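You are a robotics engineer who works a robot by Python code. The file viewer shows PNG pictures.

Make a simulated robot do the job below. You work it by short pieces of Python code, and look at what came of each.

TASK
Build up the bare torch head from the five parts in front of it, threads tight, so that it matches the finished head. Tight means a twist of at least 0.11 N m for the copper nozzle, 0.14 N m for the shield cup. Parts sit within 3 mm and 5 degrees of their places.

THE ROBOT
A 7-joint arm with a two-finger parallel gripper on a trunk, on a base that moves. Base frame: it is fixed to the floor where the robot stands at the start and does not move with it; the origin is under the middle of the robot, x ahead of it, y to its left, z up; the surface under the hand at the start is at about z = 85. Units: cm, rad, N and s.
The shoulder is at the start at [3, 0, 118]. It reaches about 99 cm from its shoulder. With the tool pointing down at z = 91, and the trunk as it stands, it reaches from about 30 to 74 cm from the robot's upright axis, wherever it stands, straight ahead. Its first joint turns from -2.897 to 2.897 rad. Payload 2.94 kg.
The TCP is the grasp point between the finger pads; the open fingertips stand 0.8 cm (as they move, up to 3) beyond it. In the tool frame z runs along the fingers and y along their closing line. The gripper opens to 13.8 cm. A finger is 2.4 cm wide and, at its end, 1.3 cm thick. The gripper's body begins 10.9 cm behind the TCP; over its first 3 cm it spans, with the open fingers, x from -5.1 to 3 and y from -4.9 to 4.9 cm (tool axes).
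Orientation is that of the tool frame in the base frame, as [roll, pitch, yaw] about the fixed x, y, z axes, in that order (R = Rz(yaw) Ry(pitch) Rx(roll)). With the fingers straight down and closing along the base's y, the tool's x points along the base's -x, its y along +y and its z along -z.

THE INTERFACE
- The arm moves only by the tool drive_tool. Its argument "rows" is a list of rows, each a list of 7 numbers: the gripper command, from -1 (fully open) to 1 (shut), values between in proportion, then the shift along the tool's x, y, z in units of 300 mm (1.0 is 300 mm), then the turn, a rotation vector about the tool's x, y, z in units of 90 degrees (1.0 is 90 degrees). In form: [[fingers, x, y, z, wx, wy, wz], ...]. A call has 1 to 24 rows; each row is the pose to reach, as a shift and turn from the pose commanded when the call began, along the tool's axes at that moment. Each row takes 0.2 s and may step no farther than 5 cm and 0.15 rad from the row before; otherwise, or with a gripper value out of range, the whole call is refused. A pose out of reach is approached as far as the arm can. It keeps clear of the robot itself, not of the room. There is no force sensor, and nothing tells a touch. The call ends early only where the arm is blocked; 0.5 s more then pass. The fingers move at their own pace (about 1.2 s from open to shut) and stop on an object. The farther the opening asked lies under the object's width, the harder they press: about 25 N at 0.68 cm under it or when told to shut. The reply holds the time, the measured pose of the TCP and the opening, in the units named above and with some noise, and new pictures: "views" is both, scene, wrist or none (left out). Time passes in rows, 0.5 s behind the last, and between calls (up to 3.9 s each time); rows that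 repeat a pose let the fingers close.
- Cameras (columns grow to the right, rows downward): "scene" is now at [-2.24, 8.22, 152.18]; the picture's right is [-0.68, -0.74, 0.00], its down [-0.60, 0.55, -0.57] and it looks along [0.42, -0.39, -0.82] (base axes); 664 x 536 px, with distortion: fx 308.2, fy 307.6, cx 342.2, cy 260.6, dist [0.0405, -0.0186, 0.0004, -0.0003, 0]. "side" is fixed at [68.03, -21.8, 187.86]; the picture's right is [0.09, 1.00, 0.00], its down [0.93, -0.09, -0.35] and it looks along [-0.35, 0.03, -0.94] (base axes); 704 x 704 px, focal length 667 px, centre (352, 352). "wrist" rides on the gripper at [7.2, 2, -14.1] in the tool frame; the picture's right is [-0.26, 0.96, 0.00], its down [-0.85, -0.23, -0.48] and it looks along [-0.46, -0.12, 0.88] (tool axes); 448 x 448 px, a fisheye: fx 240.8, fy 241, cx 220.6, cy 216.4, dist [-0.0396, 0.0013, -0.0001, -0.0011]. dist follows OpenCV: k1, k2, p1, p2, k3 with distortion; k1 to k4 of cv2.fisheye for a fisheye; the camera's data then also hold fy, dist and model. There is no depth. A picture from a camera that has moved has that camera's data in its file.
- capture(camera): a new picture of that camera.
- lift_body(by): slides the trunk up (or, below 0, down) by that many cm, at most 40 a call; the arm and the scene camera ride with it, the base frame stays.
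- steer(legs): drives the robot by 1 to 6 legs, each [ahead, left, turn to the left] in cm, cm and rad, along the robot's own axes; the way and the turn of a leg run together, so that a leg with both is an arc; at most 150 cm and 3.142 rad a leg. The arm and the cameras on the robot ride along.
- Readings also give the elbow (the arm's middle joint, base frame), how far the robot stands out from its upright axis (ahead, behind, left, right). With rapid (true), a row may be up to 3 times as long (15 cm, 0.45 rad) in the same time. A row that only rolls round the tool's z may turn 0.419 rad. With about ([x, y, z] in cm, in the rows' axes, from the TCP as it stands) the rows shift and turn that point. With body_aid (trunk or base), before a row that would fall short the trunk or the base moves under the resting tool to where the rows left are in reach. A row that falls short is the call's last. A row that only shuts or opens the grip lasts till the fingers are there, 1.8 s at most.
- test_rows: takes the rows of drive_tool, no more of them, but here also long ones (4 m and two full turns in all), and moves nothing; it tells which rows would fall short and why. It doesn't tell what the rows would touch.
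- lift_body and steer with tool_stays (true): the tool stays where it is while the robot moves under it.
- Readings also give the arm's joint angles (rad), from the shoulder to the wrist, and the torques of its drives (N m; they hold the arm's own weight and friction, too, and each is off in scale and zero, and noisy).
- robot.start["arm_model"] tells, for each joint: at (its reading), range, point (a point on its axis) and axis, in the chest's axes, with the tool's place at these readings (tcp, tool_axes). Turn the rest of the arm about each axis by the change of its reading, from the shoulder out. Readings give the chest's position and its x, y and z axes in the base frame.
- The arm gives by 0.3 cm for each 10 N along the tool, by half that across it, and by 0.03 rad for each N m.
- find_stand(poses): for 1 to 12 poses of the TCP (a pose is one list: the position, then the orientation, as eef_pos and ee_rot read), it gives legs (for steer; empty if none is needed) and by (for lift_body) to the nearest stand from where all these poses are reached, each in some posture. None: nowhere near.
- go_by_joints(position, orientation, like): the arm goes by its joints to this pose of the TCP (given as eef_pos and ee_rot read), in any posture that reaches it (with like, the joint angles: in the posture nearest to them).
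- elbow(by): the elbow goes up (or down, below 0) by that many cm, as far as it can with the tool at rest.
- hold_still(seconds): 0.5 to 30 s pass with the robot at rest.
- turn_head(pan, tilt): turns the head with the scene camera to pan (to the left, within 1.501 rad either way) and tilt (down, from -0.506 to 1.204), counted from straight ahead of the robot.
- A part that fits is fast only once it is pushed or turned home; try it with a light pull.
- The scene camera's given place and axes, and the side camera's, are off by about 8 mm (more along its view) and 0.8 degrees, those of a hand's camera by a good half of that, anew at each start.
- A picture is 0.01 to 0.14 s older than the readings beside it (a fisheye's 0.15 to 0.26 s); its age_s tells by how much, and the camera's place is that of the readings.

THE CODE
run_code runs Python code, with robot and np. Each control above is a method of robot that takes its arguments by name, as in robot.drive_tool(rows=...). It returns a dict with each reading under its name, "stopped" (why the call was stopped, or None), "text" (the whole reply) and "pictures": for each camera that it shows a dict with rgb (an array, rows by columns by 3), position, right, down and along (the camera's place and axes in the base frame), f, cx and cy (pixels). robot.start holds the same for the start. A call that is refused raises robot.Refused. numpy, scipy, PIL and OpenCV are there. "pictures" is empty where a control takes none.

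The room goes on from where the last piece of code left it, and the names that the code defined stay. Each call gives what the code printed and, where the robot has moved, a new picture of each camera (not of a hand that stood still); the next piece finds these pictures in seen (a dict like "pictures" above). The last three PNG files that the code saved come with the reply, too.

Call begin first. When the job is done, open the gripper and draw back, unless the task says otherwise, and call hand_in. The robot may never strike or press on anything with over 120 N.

Request:
begin()

```text
The code runs in /workdir/runs/start0.
clock: 0.0
eef_pos: [23.11, -26.79, 112.98]
ee_rot: [-3.141, -0.002, -3.141]
gripper_width: 13.78
joint angles: [0.279, -0.077, -0.62, 2.136, -0.051, 1.068, -0.873]
joint torques: [-0.95, -6.84, 1.32, -7.84, -0.04, 0.1, -0.02]
elbow: [2.27, -2.12, 154.13]
trunk travel left (down, up): [-40.0, 5.4]
robot x, y, heading: [-0.1, -0.02, 0.001]
stands out: [28.3, 28.3, 28.3, 36.1]
chest position: [0.04, 0.0, 118.08]
chest axes: [[1.0, 0.0, 0.0], [0.0, 1.0, 0.0], [0.0, 0.0, 1.0]]
head pan, tilt: [-0.742, 0.96]
at 0 s; pictures: scene, wrist, side
```

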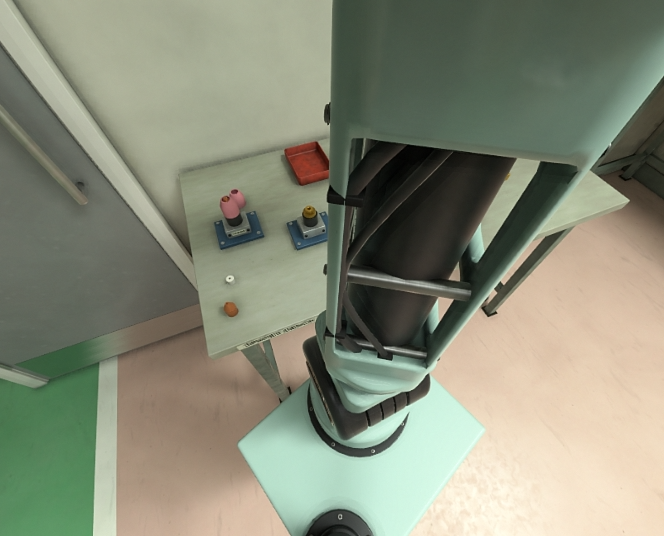

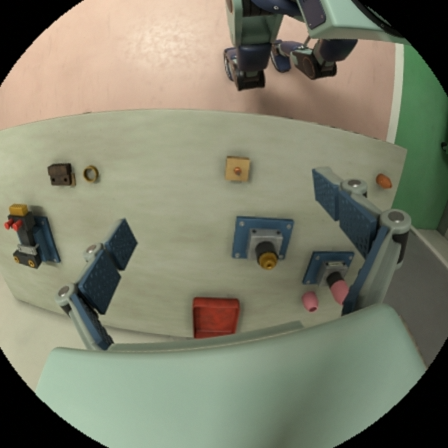

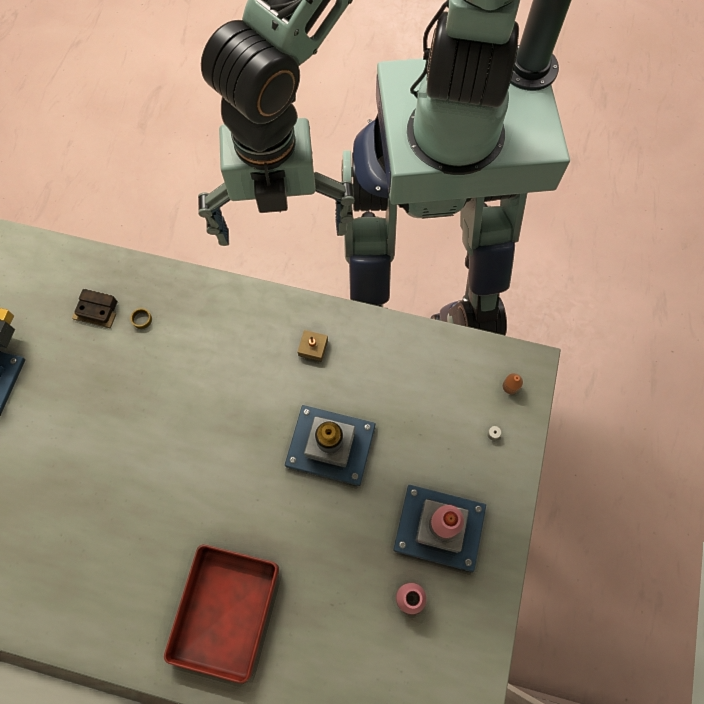

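```python
from PIL import Image
import cv2, json
print(robot.start.keys())
print(robot.start['text'])
print(robot.start['arm_model'])
for k,v in robot.start['pictures'].items():
    print(k,{a:(b if a!='rgb' else b.shape) for a,b in v.items()})
def crop(img,x0,y0,x1,y1,s,name):
    im=Image.fromarray(img[y0:y1,x0:x1]).resize(((x1-x0)*s,(y1-y0)*s),Image.BICUBIC); im.save(name)
p=robot.start['pictures']
crop(p['side']['rgb'],270,310,560,640,3,'a.png')
crop(p['side']['rgb'],0,260,200,420,4,'b.png')
crop(p['scene']['rgb'],180,130,340,330,5,'c.png')
```

```text
dict_keys(['stopped', 'text', 'clock', 'eef_pos', 'ee_rot', 'gripper_width', 'joint angles', 'joint torques', 'elbow', 'trunk travel left (down, up)', 'robot x, y, heading', 'stands out', 'chest position', 'chest axes', 'head pan, tilt', 'pictures', 'arm_model'])
clock: 0.0
eef_pos: [23.11, -26.79, 112.98]
ee_rot: [-3.141, -0.002, -3.141]
gripper_width: 13.78
joint angles: [0.279, -0.077, -0.62, 2.136, -0.051, 1.068, -0.873]
joint torques: [-0.95, -6.84, 1.32, -7.84, -0.04, 0.1, -0.02]
elbow: [2.27, -2.12, 154.13]
trunk travel left (down, up): [-40.0, 5.4]
robot x, y, heading: [-0.1, -0.02, 0.001]
stands out: [28.3, 28.3, 28.3, 36.1]
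chest position: [0.04, 0.0, 118.08]
chest axes: [[1.0, 0.0, 0.0], [0.0, 1.0, 0.0], [0.0, 0.0, 1.0]]
head pan, tilt: [-0.742, 0.96]
{'at': [0.2796, -0.07627, -0.61942, 2.13593, -0.05044, 1.06832, -0.87319], 'range': [[-2.86234, 2.86234], [-1.46608, 2.05949], [-2.56563, 2.56563], [0.03491, 2.56563], [-2.86234, 2.86234], [-2.00713, 2.00713], [-3.00197, 3.00197]], 'point': [[3.0, 0.0, -14.0], [3.0, 0.0, 0.0], [2.21, 0.23, 10.77], [2.49, -1.92, 36.11], [9.71, -10.81, 33.71], [23.11, -26.8, 22.24], [23.11, -26.8, 15.24]], 'axis': [[0.0, 0.0, -1.0], [0.2759, 0.9612, 0.0], [-0.0732, 0.021, 0.9971], [0.7811, 0.6229, 0.0442], [0.5629, -0.6717, -0.4816], [0.7665, 0.6423, 0.0001], [0.0001, 0.0, -1.0]], 'slides': [False, False, False, False, False, False, False], 'tcp': [23.11, -26.8, -4.96], 'tool_axes': [[-1.0, 0.0001, -0.0001], [0.0001, 1.0, 0.0], [0.0001, 0.0, -1.0]]}
scene {'position': array([ -2.24,   8.22, 152.18]), 'right': array([-0.6756, -0.7373,  0.    ]), 'down': array([-0.604 ,  0.5535, -0.5734]), 'along': array([ 0.4227, -0.3874, -0.8193]), 'f': 308.2, 'cx': 342.2, 'cy': 260.6, 'fy': 307.6, 'dist': array([ 0.0405, -0.0186,  0.0004, -0.0003,  0.    ]), 'model': 'radial', 'age_s': 0.032, 'rgb': (536, 664, 3)}
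wrist {'position': array([ 15.79, -24.81, 127.15]), 'right': array([ 2.616e-01,  9.651e-01, -8.000e-04]), 'down': array([ 0.849 , -0.2298,  0.4757]), 'along': array([ 0.459 , -0.1251, -0.8796]), 'f': 240.8, 'cx': 220.6, 'cy': 216.4, 'fy': 241.0, 'dist': array([-0.0396,  0.0013, -0.0001, -0.0011]), 'model': 'fisheye', 'age_s': 0.179, 'rgb': (448, 448, 3)}
side {'position': array([ 68.03, -21.8 , 187.86]), 'right': array([0.094 , 0.9956, 0.    ]), 'down': array([ 0.9314, -0.0879, -0.3532]), 'along': array([-0.3516,  0.0332, -0.9355]), 'f': 666.8, 'cx': 352.0, 'cy': 352.0, 'age_s': 0.049, 'rgb': (704, 704, 3)}
at 0 s; pictures: a.png, b.png, c.png
```

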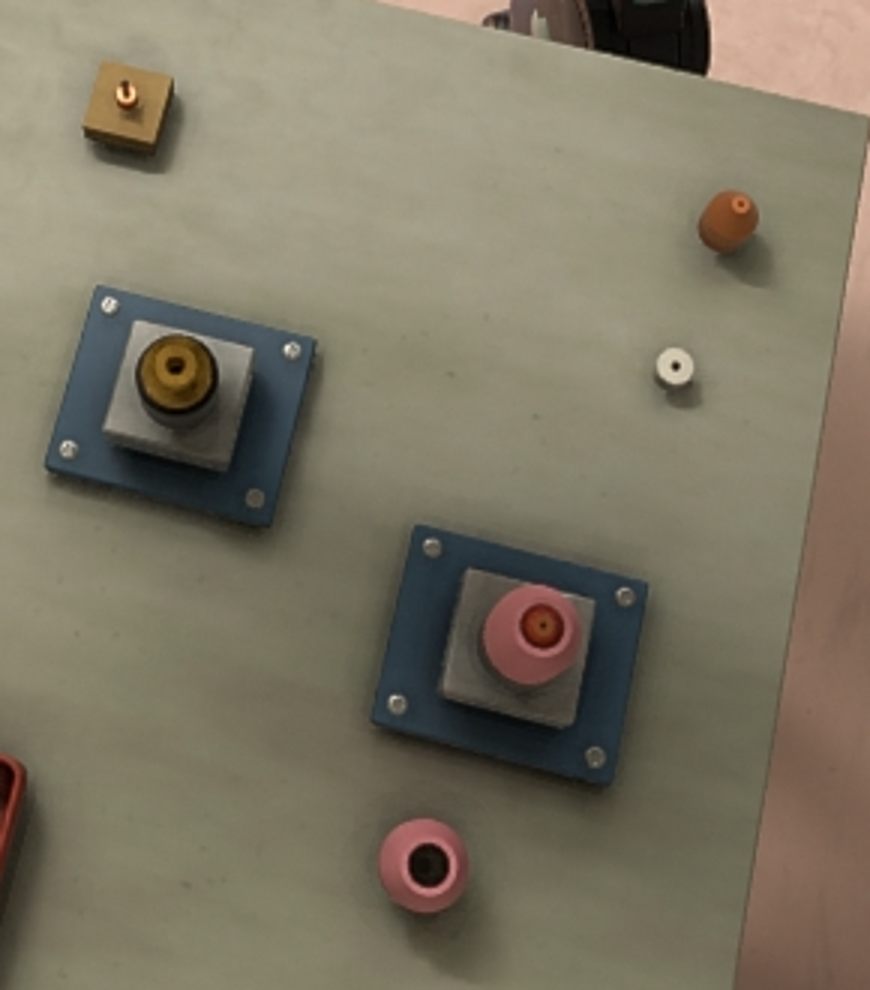

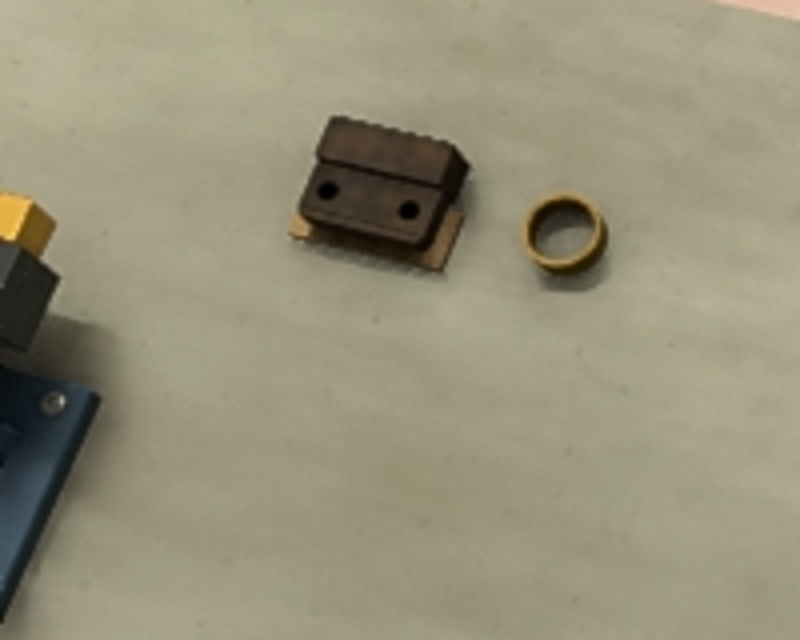

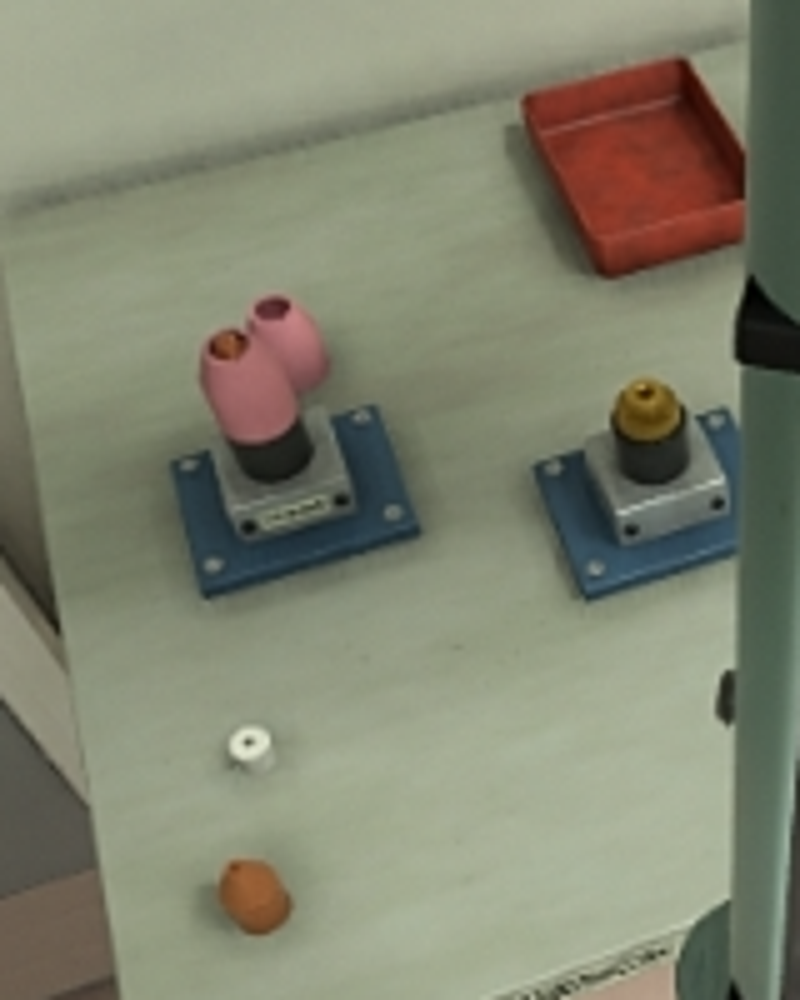

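```python
from scipy.spatial.transform import Rotation as Rot
import time
def ray(c,u,v):
    f=c['f']; fy=c.get('fy',f)
    K=np.array([[f,0,c['cx']],[0,fy,c['cy']],[0,0,1.]])
    pt=np.array([[[u,v]]],float)
    m=c.get('model')
    if m=='fisheye':
        x,y=(u-c['cx'])/f,(v-c['cy'])/fy
        td=np.hypot(x,y); k=c['dist']; t=td
        for _ in range(20):
            t=td/(1+k[0]*t**2+k[1]*t**4+k[2]*t**6+k[3]*t**8)
        d=np.array([x/max(td,1e-9)*np.sin(t),y/max(td,1e-9)*np.sin(t),np.cos(t)])
    elif m=='radial':
        q=cv2.undistortPoints(pt,K,np.array(c['dist']))[0,0]; d=np.array([q[0],q[1],1])
    else: d=np.array([(u-c['cx'])/f,(v-c['cy'])/fy,1])
    d=d[0]*c['right']+d[1]*c['down']+d[2]*c['along']
    return np.array(c['position'],float),d/np.linalg.norm(d)
def proj(c,P):
    P=np.atleast_2d(np.array(P,float))-c['position']
    X=np.stack([P@c['right'],P@c['down'],P@c['along']],1)
    f=c['f']; fy=c.get('fy',f); m=c.get('model')
    if m=='fisheye':
        r=np.hypot(X[:,0],X[:,1]); t=np.arctan2(r,X[:,2]); k=c['dist']
        td=t*(1+k[0]*t**2+k[1]*t**4+k[2]*t**6+k[3]*t**8)
        x=X[:,0]/np.maximum(r,1e-9)*td; y=X[:,1]/np.maximum(r,1e-9)*td
    else:
        x=X[:,0]/X[:,2]; y=X[:,1]/X[:,2]
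        if m=='radial':
            k=c['dist']; r2=x*x+y*y; s=1+k[0]*r2+k[1]*r2**2+k[4]*r2**3
            x,y=x*s+2*k[2]*x*y+k[3]*(r2+2*x*x), y*s+k[2]*(r2+2*y*y)+2*k[3]*x*y
    return np.stack([x*f+c['cx'],y*fy+c['cy']],1)
def onz(c,u,v,z):
    o,d=ray(c,u,v); return o+d*(z-o[2])/d[2]
def tri(rs):
    A=np.zeros((3,3));b=np.zeros(3)
    for o,d in rs:
        M=np.eye(3)-np.outer(d,d);A+=M;b+=M@o
    P=np.linalg.solve(A,b)
    return P,[float(np.linalg.norm((np.eye(3)-np.outer(d,d))@(P-o))) for o,d in rs]
np.set_printoptions(precision=3,suppress=True,linewidth=150)
S,W,C=p['side'],p['wrist'],p['scene']
for n,s,w,c in [('elec',(312,340),(237.5,171),None),('head',(328.3,432),(269,263),(309,208)),('white',(495,432),None,(229.7,278.4)),('nozzle',(517,378),(387,182),(227,303.5)),('cup',(413,598),(313,308),(234.5,191.5)),('fin',(451,518.5),None,(225.5,199)),('ring',(141.5,318),(90,174),None)]:
    rs=[ray(S,*s)]
    if w: rs.append(ray(W,*w))
    if c: rs.append(ray(C,*c))
    print(n,tri(rs))
```

```text
elec (array([ 28.202, -24.877,  88.901]), [0.4204933419011121, 0.42049334190112125])
head (array([ 44.766, -23.416,  94.693]), [0.4126070541439928, 0.6070711095275869, 0.5804767902689694])
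white (array([45.515,  1.941, 88.12 ]), [0.35906347122627313, 0.3590634712262843])
nozzle (array([37.94 ,  5.903, 89.135]), [0.9924996377987848, 1.2897528118940682, 1.0361801110698363])
cup (array([ 67.984, -13.98 ,  90.201]), [0.6026882278818417, 0.6430890416626621, 0.7276300658190664])
fin (array([58.72 , -8.249, 98.393]), [0.37089044818763983, 0.37089044818764005])
ring (array([ 20.992, -52.217,  87.455]), [0.1658718602665673, 0.16587186026657677])
at 0 s; pictures: none, as the robot has not moved
```

```python
for uv in [(0,221),(560,348),(505,703),(0,651)]: print(onz(S,*uv,85))
print(onz(C,280,333,84))
def Rm(e): return Rot.from_euler('xyz',e).as_matrix()
st={'p':np.array(robot.start['eef_pos'],float),'R':Rm(robot.start['ee_rot']),'g':-1.0,'last':robot.start}
r=robot.turn_head(pan=-0.35,tilt=1.1)
print(r['text'])
c=r['pictures']['scene']
uv=proj(c,[32,-3,84])[0]; print(uv)
u,v=int(uv[0]),int(uv[1])
crop(c['rgb'],u-90,v-60,u+90,v+60,6,'a.png')
```

```text
[ -1.351 -78.224  85.   ]
[31.899 16.142 85.   ]
[82.729 -2.045 85.   ]
[ 69.575 -71.805  85.   ]
[27.565  0.394 84.   ]
clock: 1.3
eef_pos: [23.11, -26.79, 112.98]
ee_rot: [-3.141, -0.002, -3.141]
gripper_width: 13.78
joint angles: [0.279, -0.077, -0.62, 2.136, -0.051, 1.068, -0.873]
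joint torques: [-1.02, -7.01, 1.33, -7.57, -0.05, 0.06, -0.04]
elbow: [2.27, -2.12, 154.13]
trunk travel left (down, up): [-40.0, 5.4]
robot x, y, heading: [-0.1, -0.02, 0.001]
stands out: [28.3, 28.3, 28.3, 36.1]
chest position: [0.04, 0.0, 118.08]
chest axes: [[1.0, 0.0, 0.0], [0.0, 1.0, 0.0], [0.0, 0.0, 1.0]]
head pan, tilt: [-0.353, 1.1]
[349.058 252.434]
at 1 s; pictures: scene, wrist, side, a.png
```

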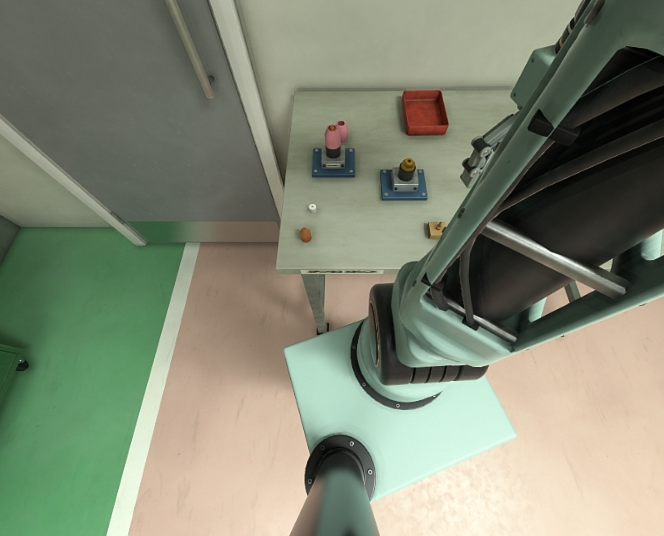

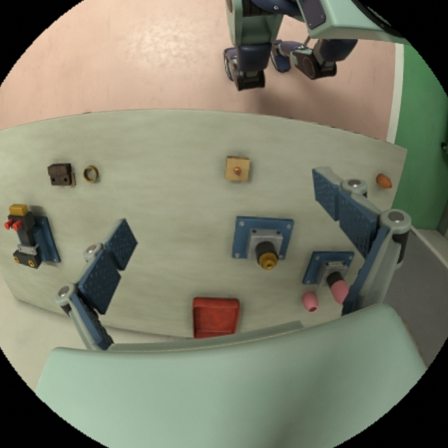

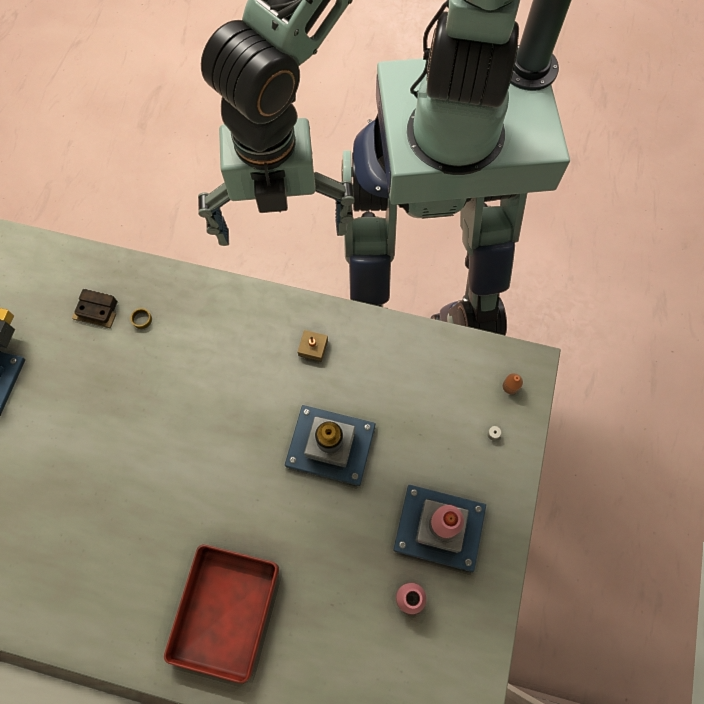

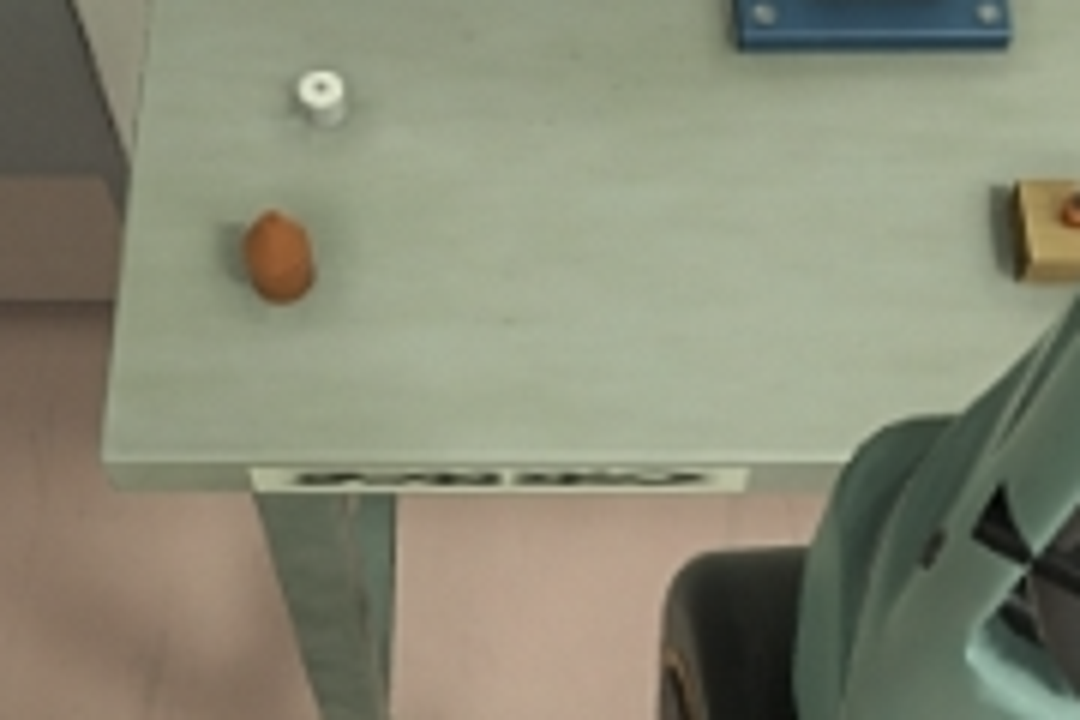

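```python
def Rd(psi=0,tilt=0,roll=0):
    # tool down, yawed by psi; tilt>0 leans the fingers forward (away from camera side)
    return Rot.from_euler('z',psi).as_matrix()@Rot.from_euler('y',-tilt).as_matrix()@Rot.from_euler('x',roll).as_matrix()@np.diag([-1.,1,-1])
log=[]
def after(r,quiet=False):
    st['last']=r
    pm=np.array(r['eef_pos'],float); Rme=Rm(r['ee_rot'])
    e=pm-st['p']; er=Rot.from_matrix(Rme@st['R'].T).as_rotvec()
    if r['stopped']:
        print('STOPPED:',r['stopped']); print(r['text'])
    if not quiet: print('t',r['clock'],'pos',pm,'err',e,'rerr',er,'w',r['gripper_width'],'q',np.array(r['joint angles']))
    log.append((st['p'].copy(),st['R'].copy(),{k:v for k,v in r.items() if k!='pictures'}))
    return r
def mkrow(g,p,R):
    d=st['R'].T@(np.array(p)-st['p'])/30.
    w=Rot.from_matrix(st['R'].T@R).as_rotvec()/(np.pi/2)
    return [float(g)]+[float(x) for x in d]+[float(x) for x in w]
def send(poses,quiet=False,**kw):
    rows=[mkrow(*q) for q in poses]
    r=robot.drive_tool(rows=rows,**kw)
    st['g'],st['p'],st['R']=poses[-1][0],np.array(poses[-1][1],float),poses[-1][2]
    return after(r,quiet)
def move(p=None,R=None,g=None,v=3.0,w=0.12,hold=1,quiet=False,test=False):
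    p=st['p'].copy() if p is None else np.array(p,float); R=st['R'] if R is None else R; g=st['g'] if g is None else g
    p0,R0=st['p'].copy(),st['R'].copy()
    rv=Rot.from_matrix(R0.T@R).as_rotvec()
    n=int(max(1,np.ceil(np.linalg.norm(p-p0)/v),np.ceil(np.linalg.norm(rv)/w)))
    poses=[(g,p0+(p-p0)*k/n,R0@Rot.from_rotvec(rv*k/n).as_matrix()) for k in range(1,n+1)]+[(g,p,R)]*hold
    if test:
        return robot.test_rows(rows=[mkrow(*poses[-1])])['text']
    for i in range(0,len(poses),24):
        r=send(poses[i:i+24],quiet=quiet or i+24<len(poses))
        if r['stopped']: break
    return r
shots=[]
def shot(tag='',cam='wrist'):
    r=robot.capture(camera=cam)
    c=r['pictures'][cam]
    c=dict(c); c['tag']=tag; c['cam']=cam
    c['tp']=np.array(r.get('eef_pos',st['last']['eef_pos']),float); c['tR']=Rm(r.get('ee_rot',st['last']['ee_rot'])); c['cp']=st['p'].copy(); c['cR']=st['R'].copy(); c['w']=r.get('gripper_width')
    c['id']=len(shots); shots.append(c); return c
def zoom(c,P,half=50,s=8,name='a.png'):
    u,v=proj(c,P)[0] if len(P)==3 else P
    x0=int(round(u))-half;y0=int(round(v))-half
    im=Image.fromarray(c['rgb']).crop((x0,y0,x0+2*half,y0+2*half)).resize((2*half*s,2*half*s),Image.BICUBIC)
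    if name: im.save(name); print(name,'shot',c.get('id'),'origin',x0,y0,'scale',s)
    return im
HEAD=np.array([44.8,-23.4,94.7])
st['R']=Rd(0)
print(move([44.8,-23.4,102],Rd(0),test=True))
move([44.8,-23.4,102],Rd(0))
r=robot.capture(camera='wrist'); print(r.keys(), r['text'])
c=shot('head'); zoom(c,HEAD)
```

```text
every row is in reach
t 3.6 pos [ 44.67 -23.38 101.98] err [-0.13  0.02 -0.02] rerr [-0.001  0.003  0.001] w 13.78 q [ 0.178  0.483 -0.424  1.812  0.244  0.901 -0.712]
dict_keys(['stopped', 'text', 'taken', 'pictures']) taken
a.png shot 0 origin 172 130 scale 8
at 4 s; pictures: scene, wrist, side, a.png
```

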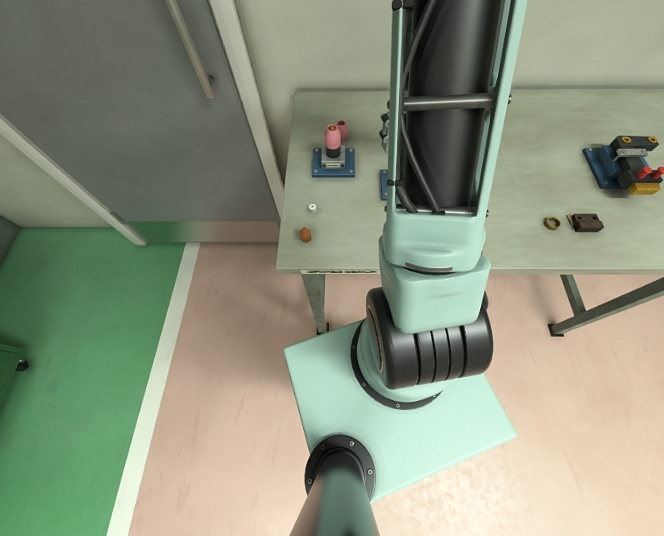

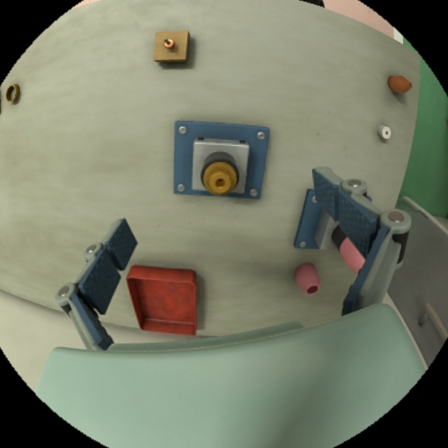

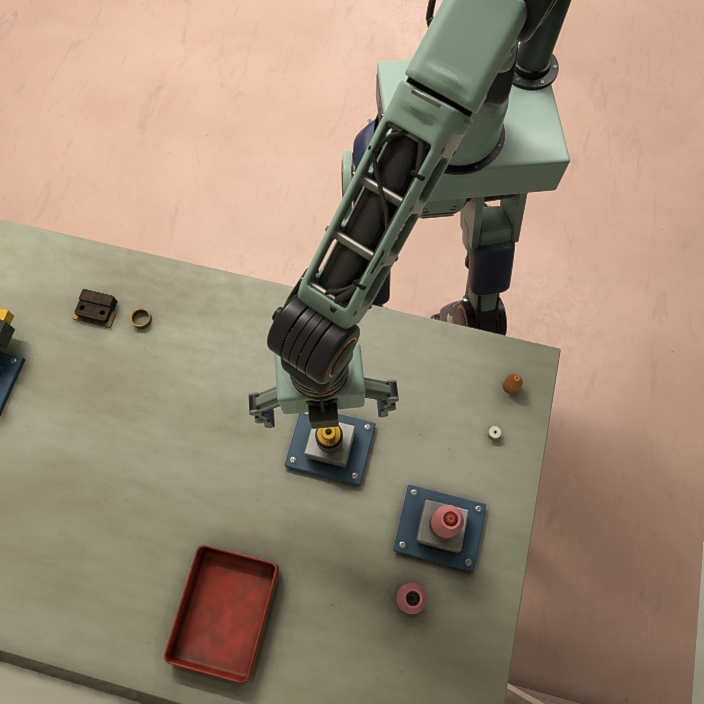

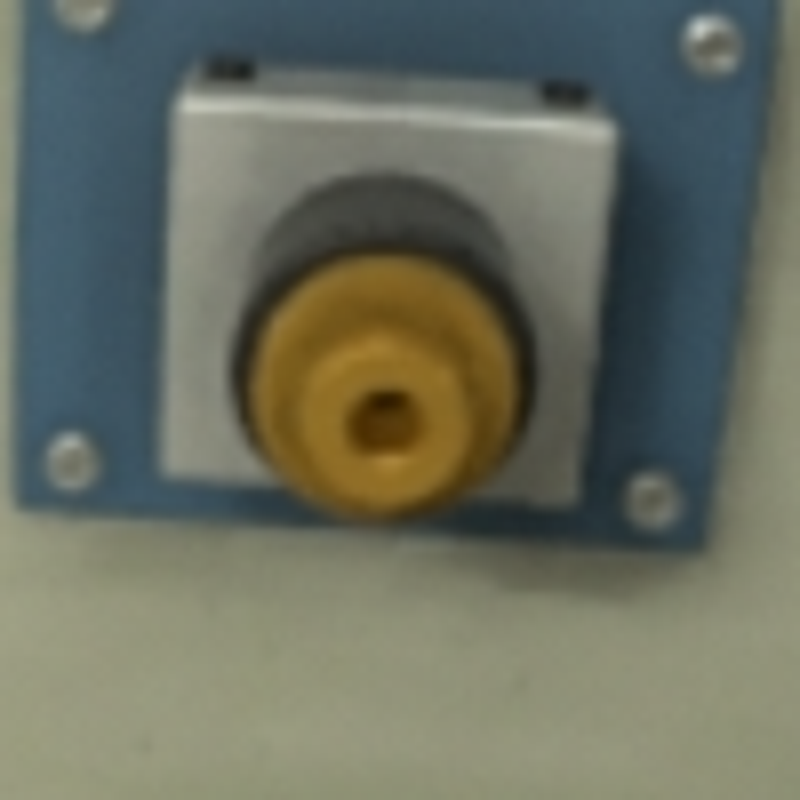

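```python
for i in range(4):
    r=robot.hold_still(seconds=0.5); c=robot.capture(camera='wrist')['pictures']['wrist']; print(r['eef_pos'],r['ee_rot'],c['position'],c['along'])
def look(p,R,tag,**k):
    r=move(p,R,hold=2,**k); 
    r=robot.hold_still(seconds=0.5); after(r,True)
    return shot(tag)
for psi in [-1.2,-0.6,0.6,1.2]:
    look([44.8,-23.4,102],Rd(psi),'head')
def montage(ims,name,n=3):
    w,h=ims[0].size; M=Image.new('RGB',(w*min(n,len(ims)),h*((len(ims)+n-1)//n)))
    for i,im in enumerate(ims): M.paste(im,((i%n)*w,(i//n)*h))
    M.save(name)
montage([zoom(c,HEAD,60,4,None) for c in shots],'a.png')
```

```text
[44.66, -23.39, 101.99] [-3.141, -0.002, -3.141] [ 37.36 -21.48 116.1 ] [ 0.46  -0.125 -0.879]
[44.66, -23.39, 101.99] [-3.141, -0.002, -3.141] [ 37.36 -21.48 116.1 ] [ 0.46  -0.125 -0.879]
[44.66, -23.39, 101.99] [-3.141, -0.002, -3.141] [ 37.36 -21.48 116.1 ] [ 0.46  -0.125 -0.879]
[44.66, -23.39, 101.99] [-3.141, -0.002, -3.141] [ 37.36 -21.48 116.1 ] [ 0.46  -0.125 -0.879]
t 8.1 pos [ 44.73 -23.43 102.04] err [-0.07 -0.03  0.04] rerr [ 0.002 -0.002 -0.004] w 13.78 q [-0.033  0.546 -0.705  1.812  0.431  0.941  0.342]
t 10.3 pos [ 44.72 -23.38 102.01] err [-0.08  0.02  0.01] rerr [-0.    -0.001 -0.001] w 13.78 q [ 0.073  0.508 -0.559  1.812  0.332  0.916 -0.18 ]
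t 13.5 pos [ 44.71 -23.38 101.99] err [-0.09  0.02 -0.01] rerr [-0.003  0.003 -0.001] w 13.78 q [ 0.29   0.463 -0.276  1.812  0.155  0.888 -1.237]
t 15.7 pos [ 44.72 -23.4  102.  ] err [-0.08  0.    0.  ] rerr [-0.002  0.001  0.003] w 13.78 q [ 0.38   0.454 -0.162  1.812  0.089  0.883 -1.785]
at 16 s; pictures: scene, wrist, side, a.png
```

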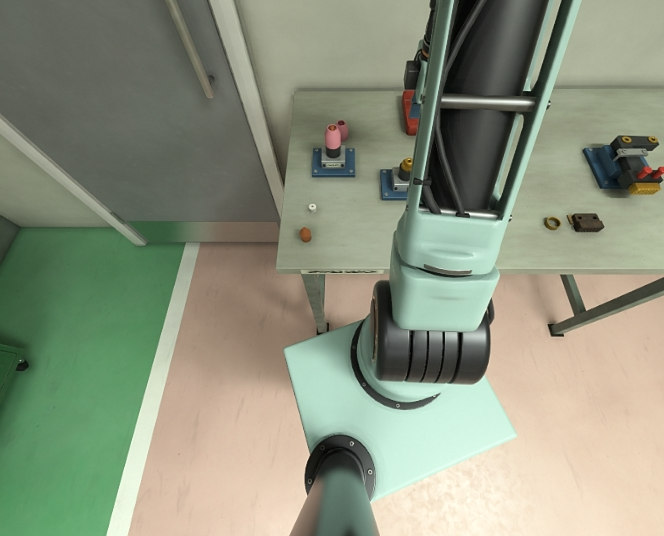

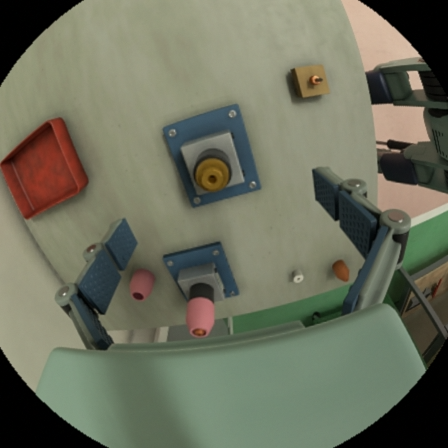

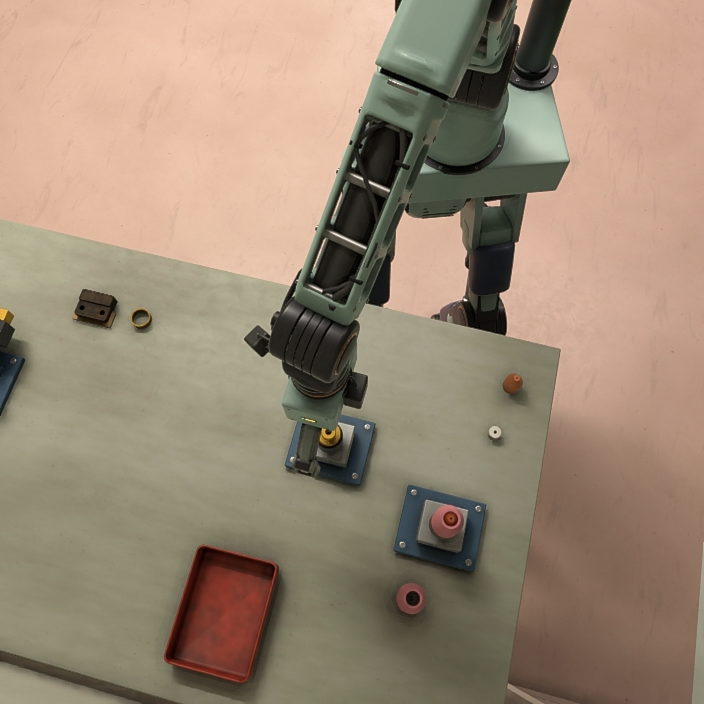

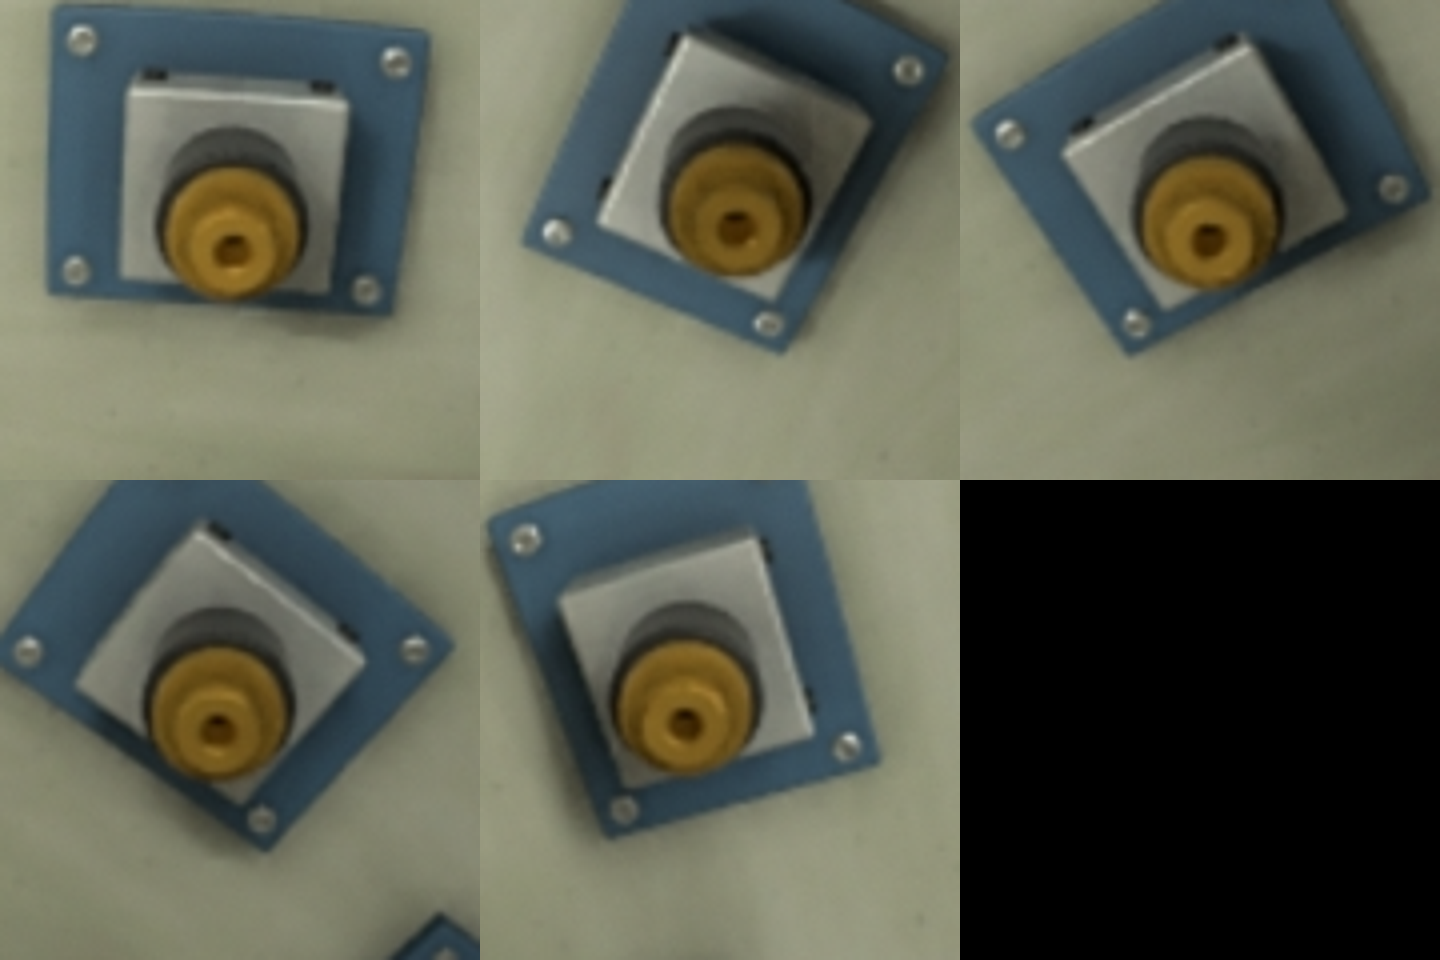

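```python
look([44.8,-23.4,102],Rd(0.3,0.35),'head')
look([47,-24,99],Rd(-0.3,0.5),'head')
print(move([49,-25,98.5],Rd(-0.4,0.9),test=True))
look([49,-25,98.5],Rd(-0.4,0.9),'head')
montage([zoom(c,HEAD,60,4,None) for c in shots[-3:]],'a.png')
zoom(shots[-1],HEAD-[0,0,2],50,9,'b.png')
```

```text
t 18.5 pos [ 44.72 -23.4  101.99] err [-0.08  0.   -0.01] rerr [0.004 0.002 0.002] w 13.78 q [ 0.532  0.354 -0.164  2.032  0.597  0.653 -1.443]
t 21.0 pos [ 46.97 -24.07  98.9 ] err [-0.03 -0.07 -0.1 ] rerr [ 0.004 -0.001 -0.001] w 13.78 q [ 0.534  0.354 -0.04   2.215  1.023  0.169 -1.248]
every row is in reach
t 23.3 pos [ 48.98 -24.95  98.57] err [-0.02  0.05  0.07] rerr [-0.001  0.     0.   ] w 13.78 q [ 1.461  0.775  1.002  2.424  0.36  -0.705 -0.908]
b.png shot 7 origin 134 57 scale 9
at 24 s; pictures: scene, wrist, side, a.png, b.png
```

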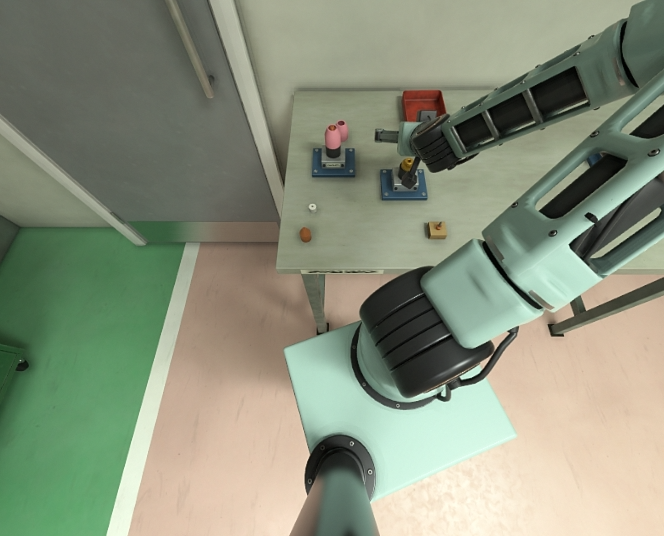

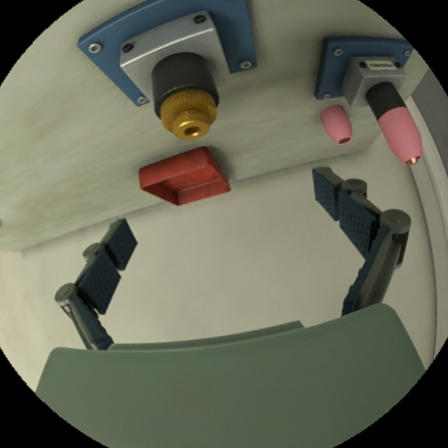

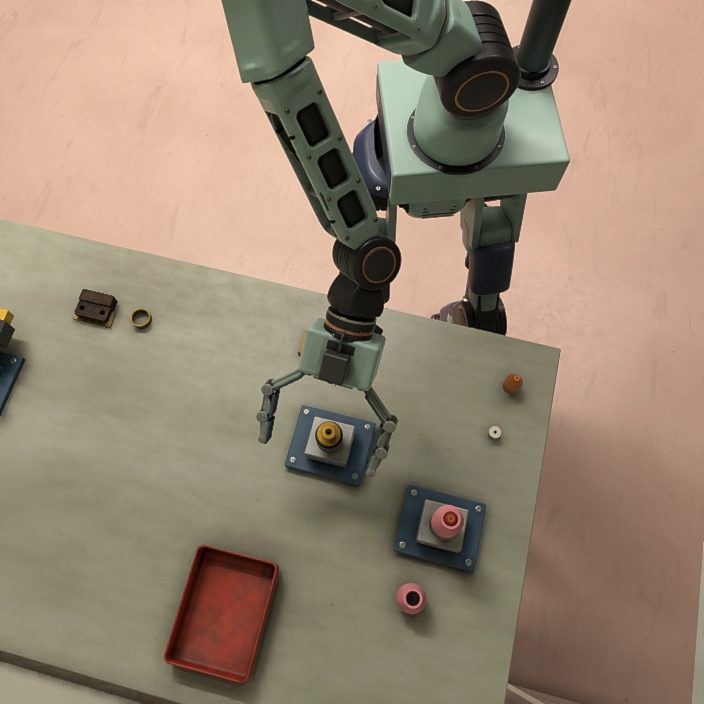

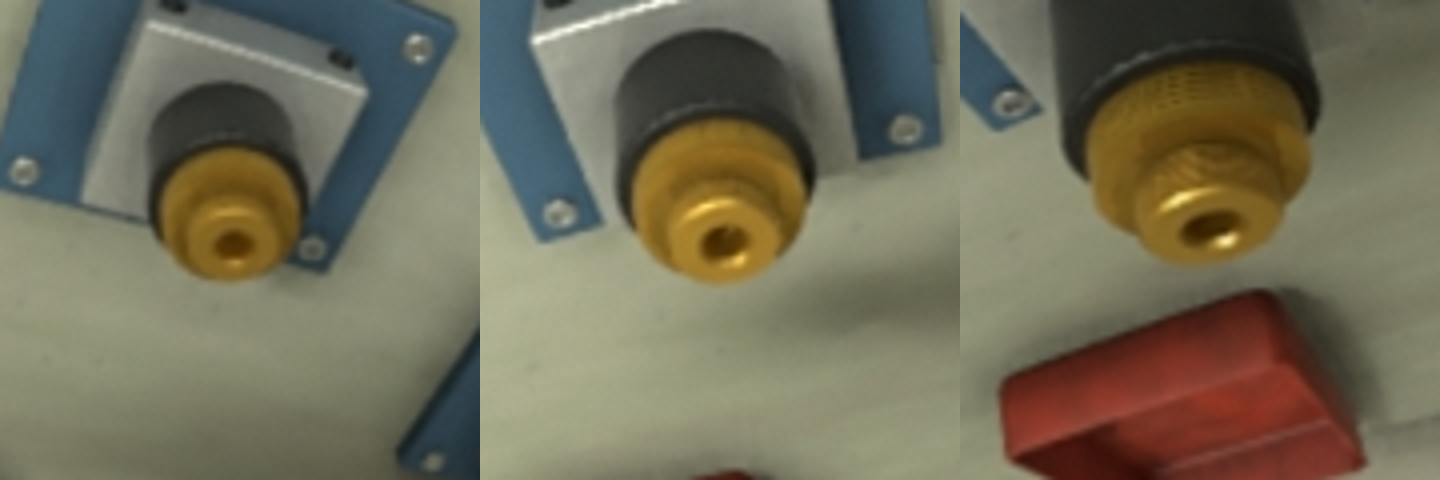

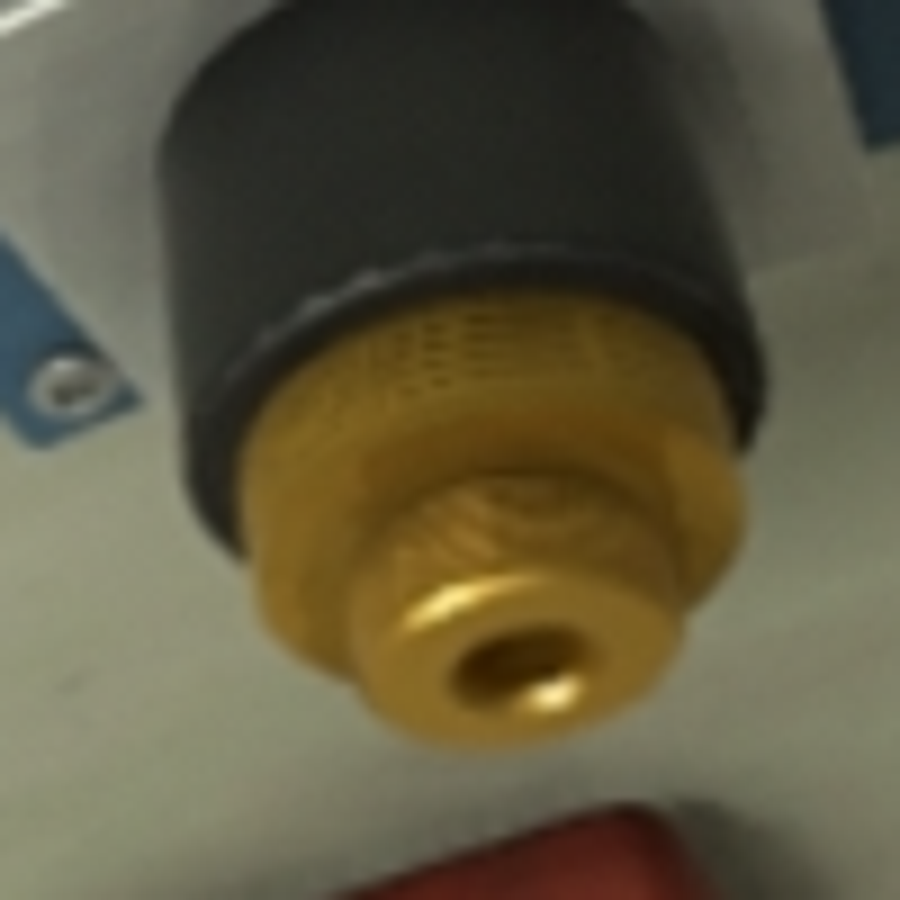

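```python
move([49,-25,104],Rd(-0.4,0.9))
FIN=np.array([58.7,-8.2,98.4]); CUP=np.array([68,-14,90.2])
look([62,-9,104],Rd(-0.1,0.8),'fin')
zoom(shots[-1],FIN-[0,0,3],50,9,'a.png')
look([65,-9,104],Rd(-0.1,0.0),'fin')
zoom(shots[-1],FIN,40,10,'b.png')
zoom(shots[-1],CUP,40,10,'c.png')
```

```text
t 24.8 pos [ 48.97 -25.08 104.09] err [-0.03 -0.08  0.09] rerr [-0.     0.002  0.001] w 13.78 q [ 1.55   0.576  1.114  2.421  0.468 -0.534 -0.883]
t 26.7 pos [ 62.11  -9.26 104.09] err [ 0.11 -0.26  0.09] rerr [ 0.    -0.    -0.004] w 13.78 q [ 0.894  0.565  0.857  2.124  0.918 -0.347 -1.206]
a.png shot 8 origin 146 38 scale 9
t 29.5 pos [ 64.82  -8.92 104.  ] err [-0.18  0.08  0.  ] rerr [-0.003  0.003  0.002] w 13.78 q [ 0.59   1.011  0.965  1.098  2.353 -1.386 -2.793]
b.png shot 9 origin 162 74 scale 10
c.png shot 9 origin 153 156 scale 10
at 30 s; pictures: scene, wrist, side, a.png, b.png, c.png
```

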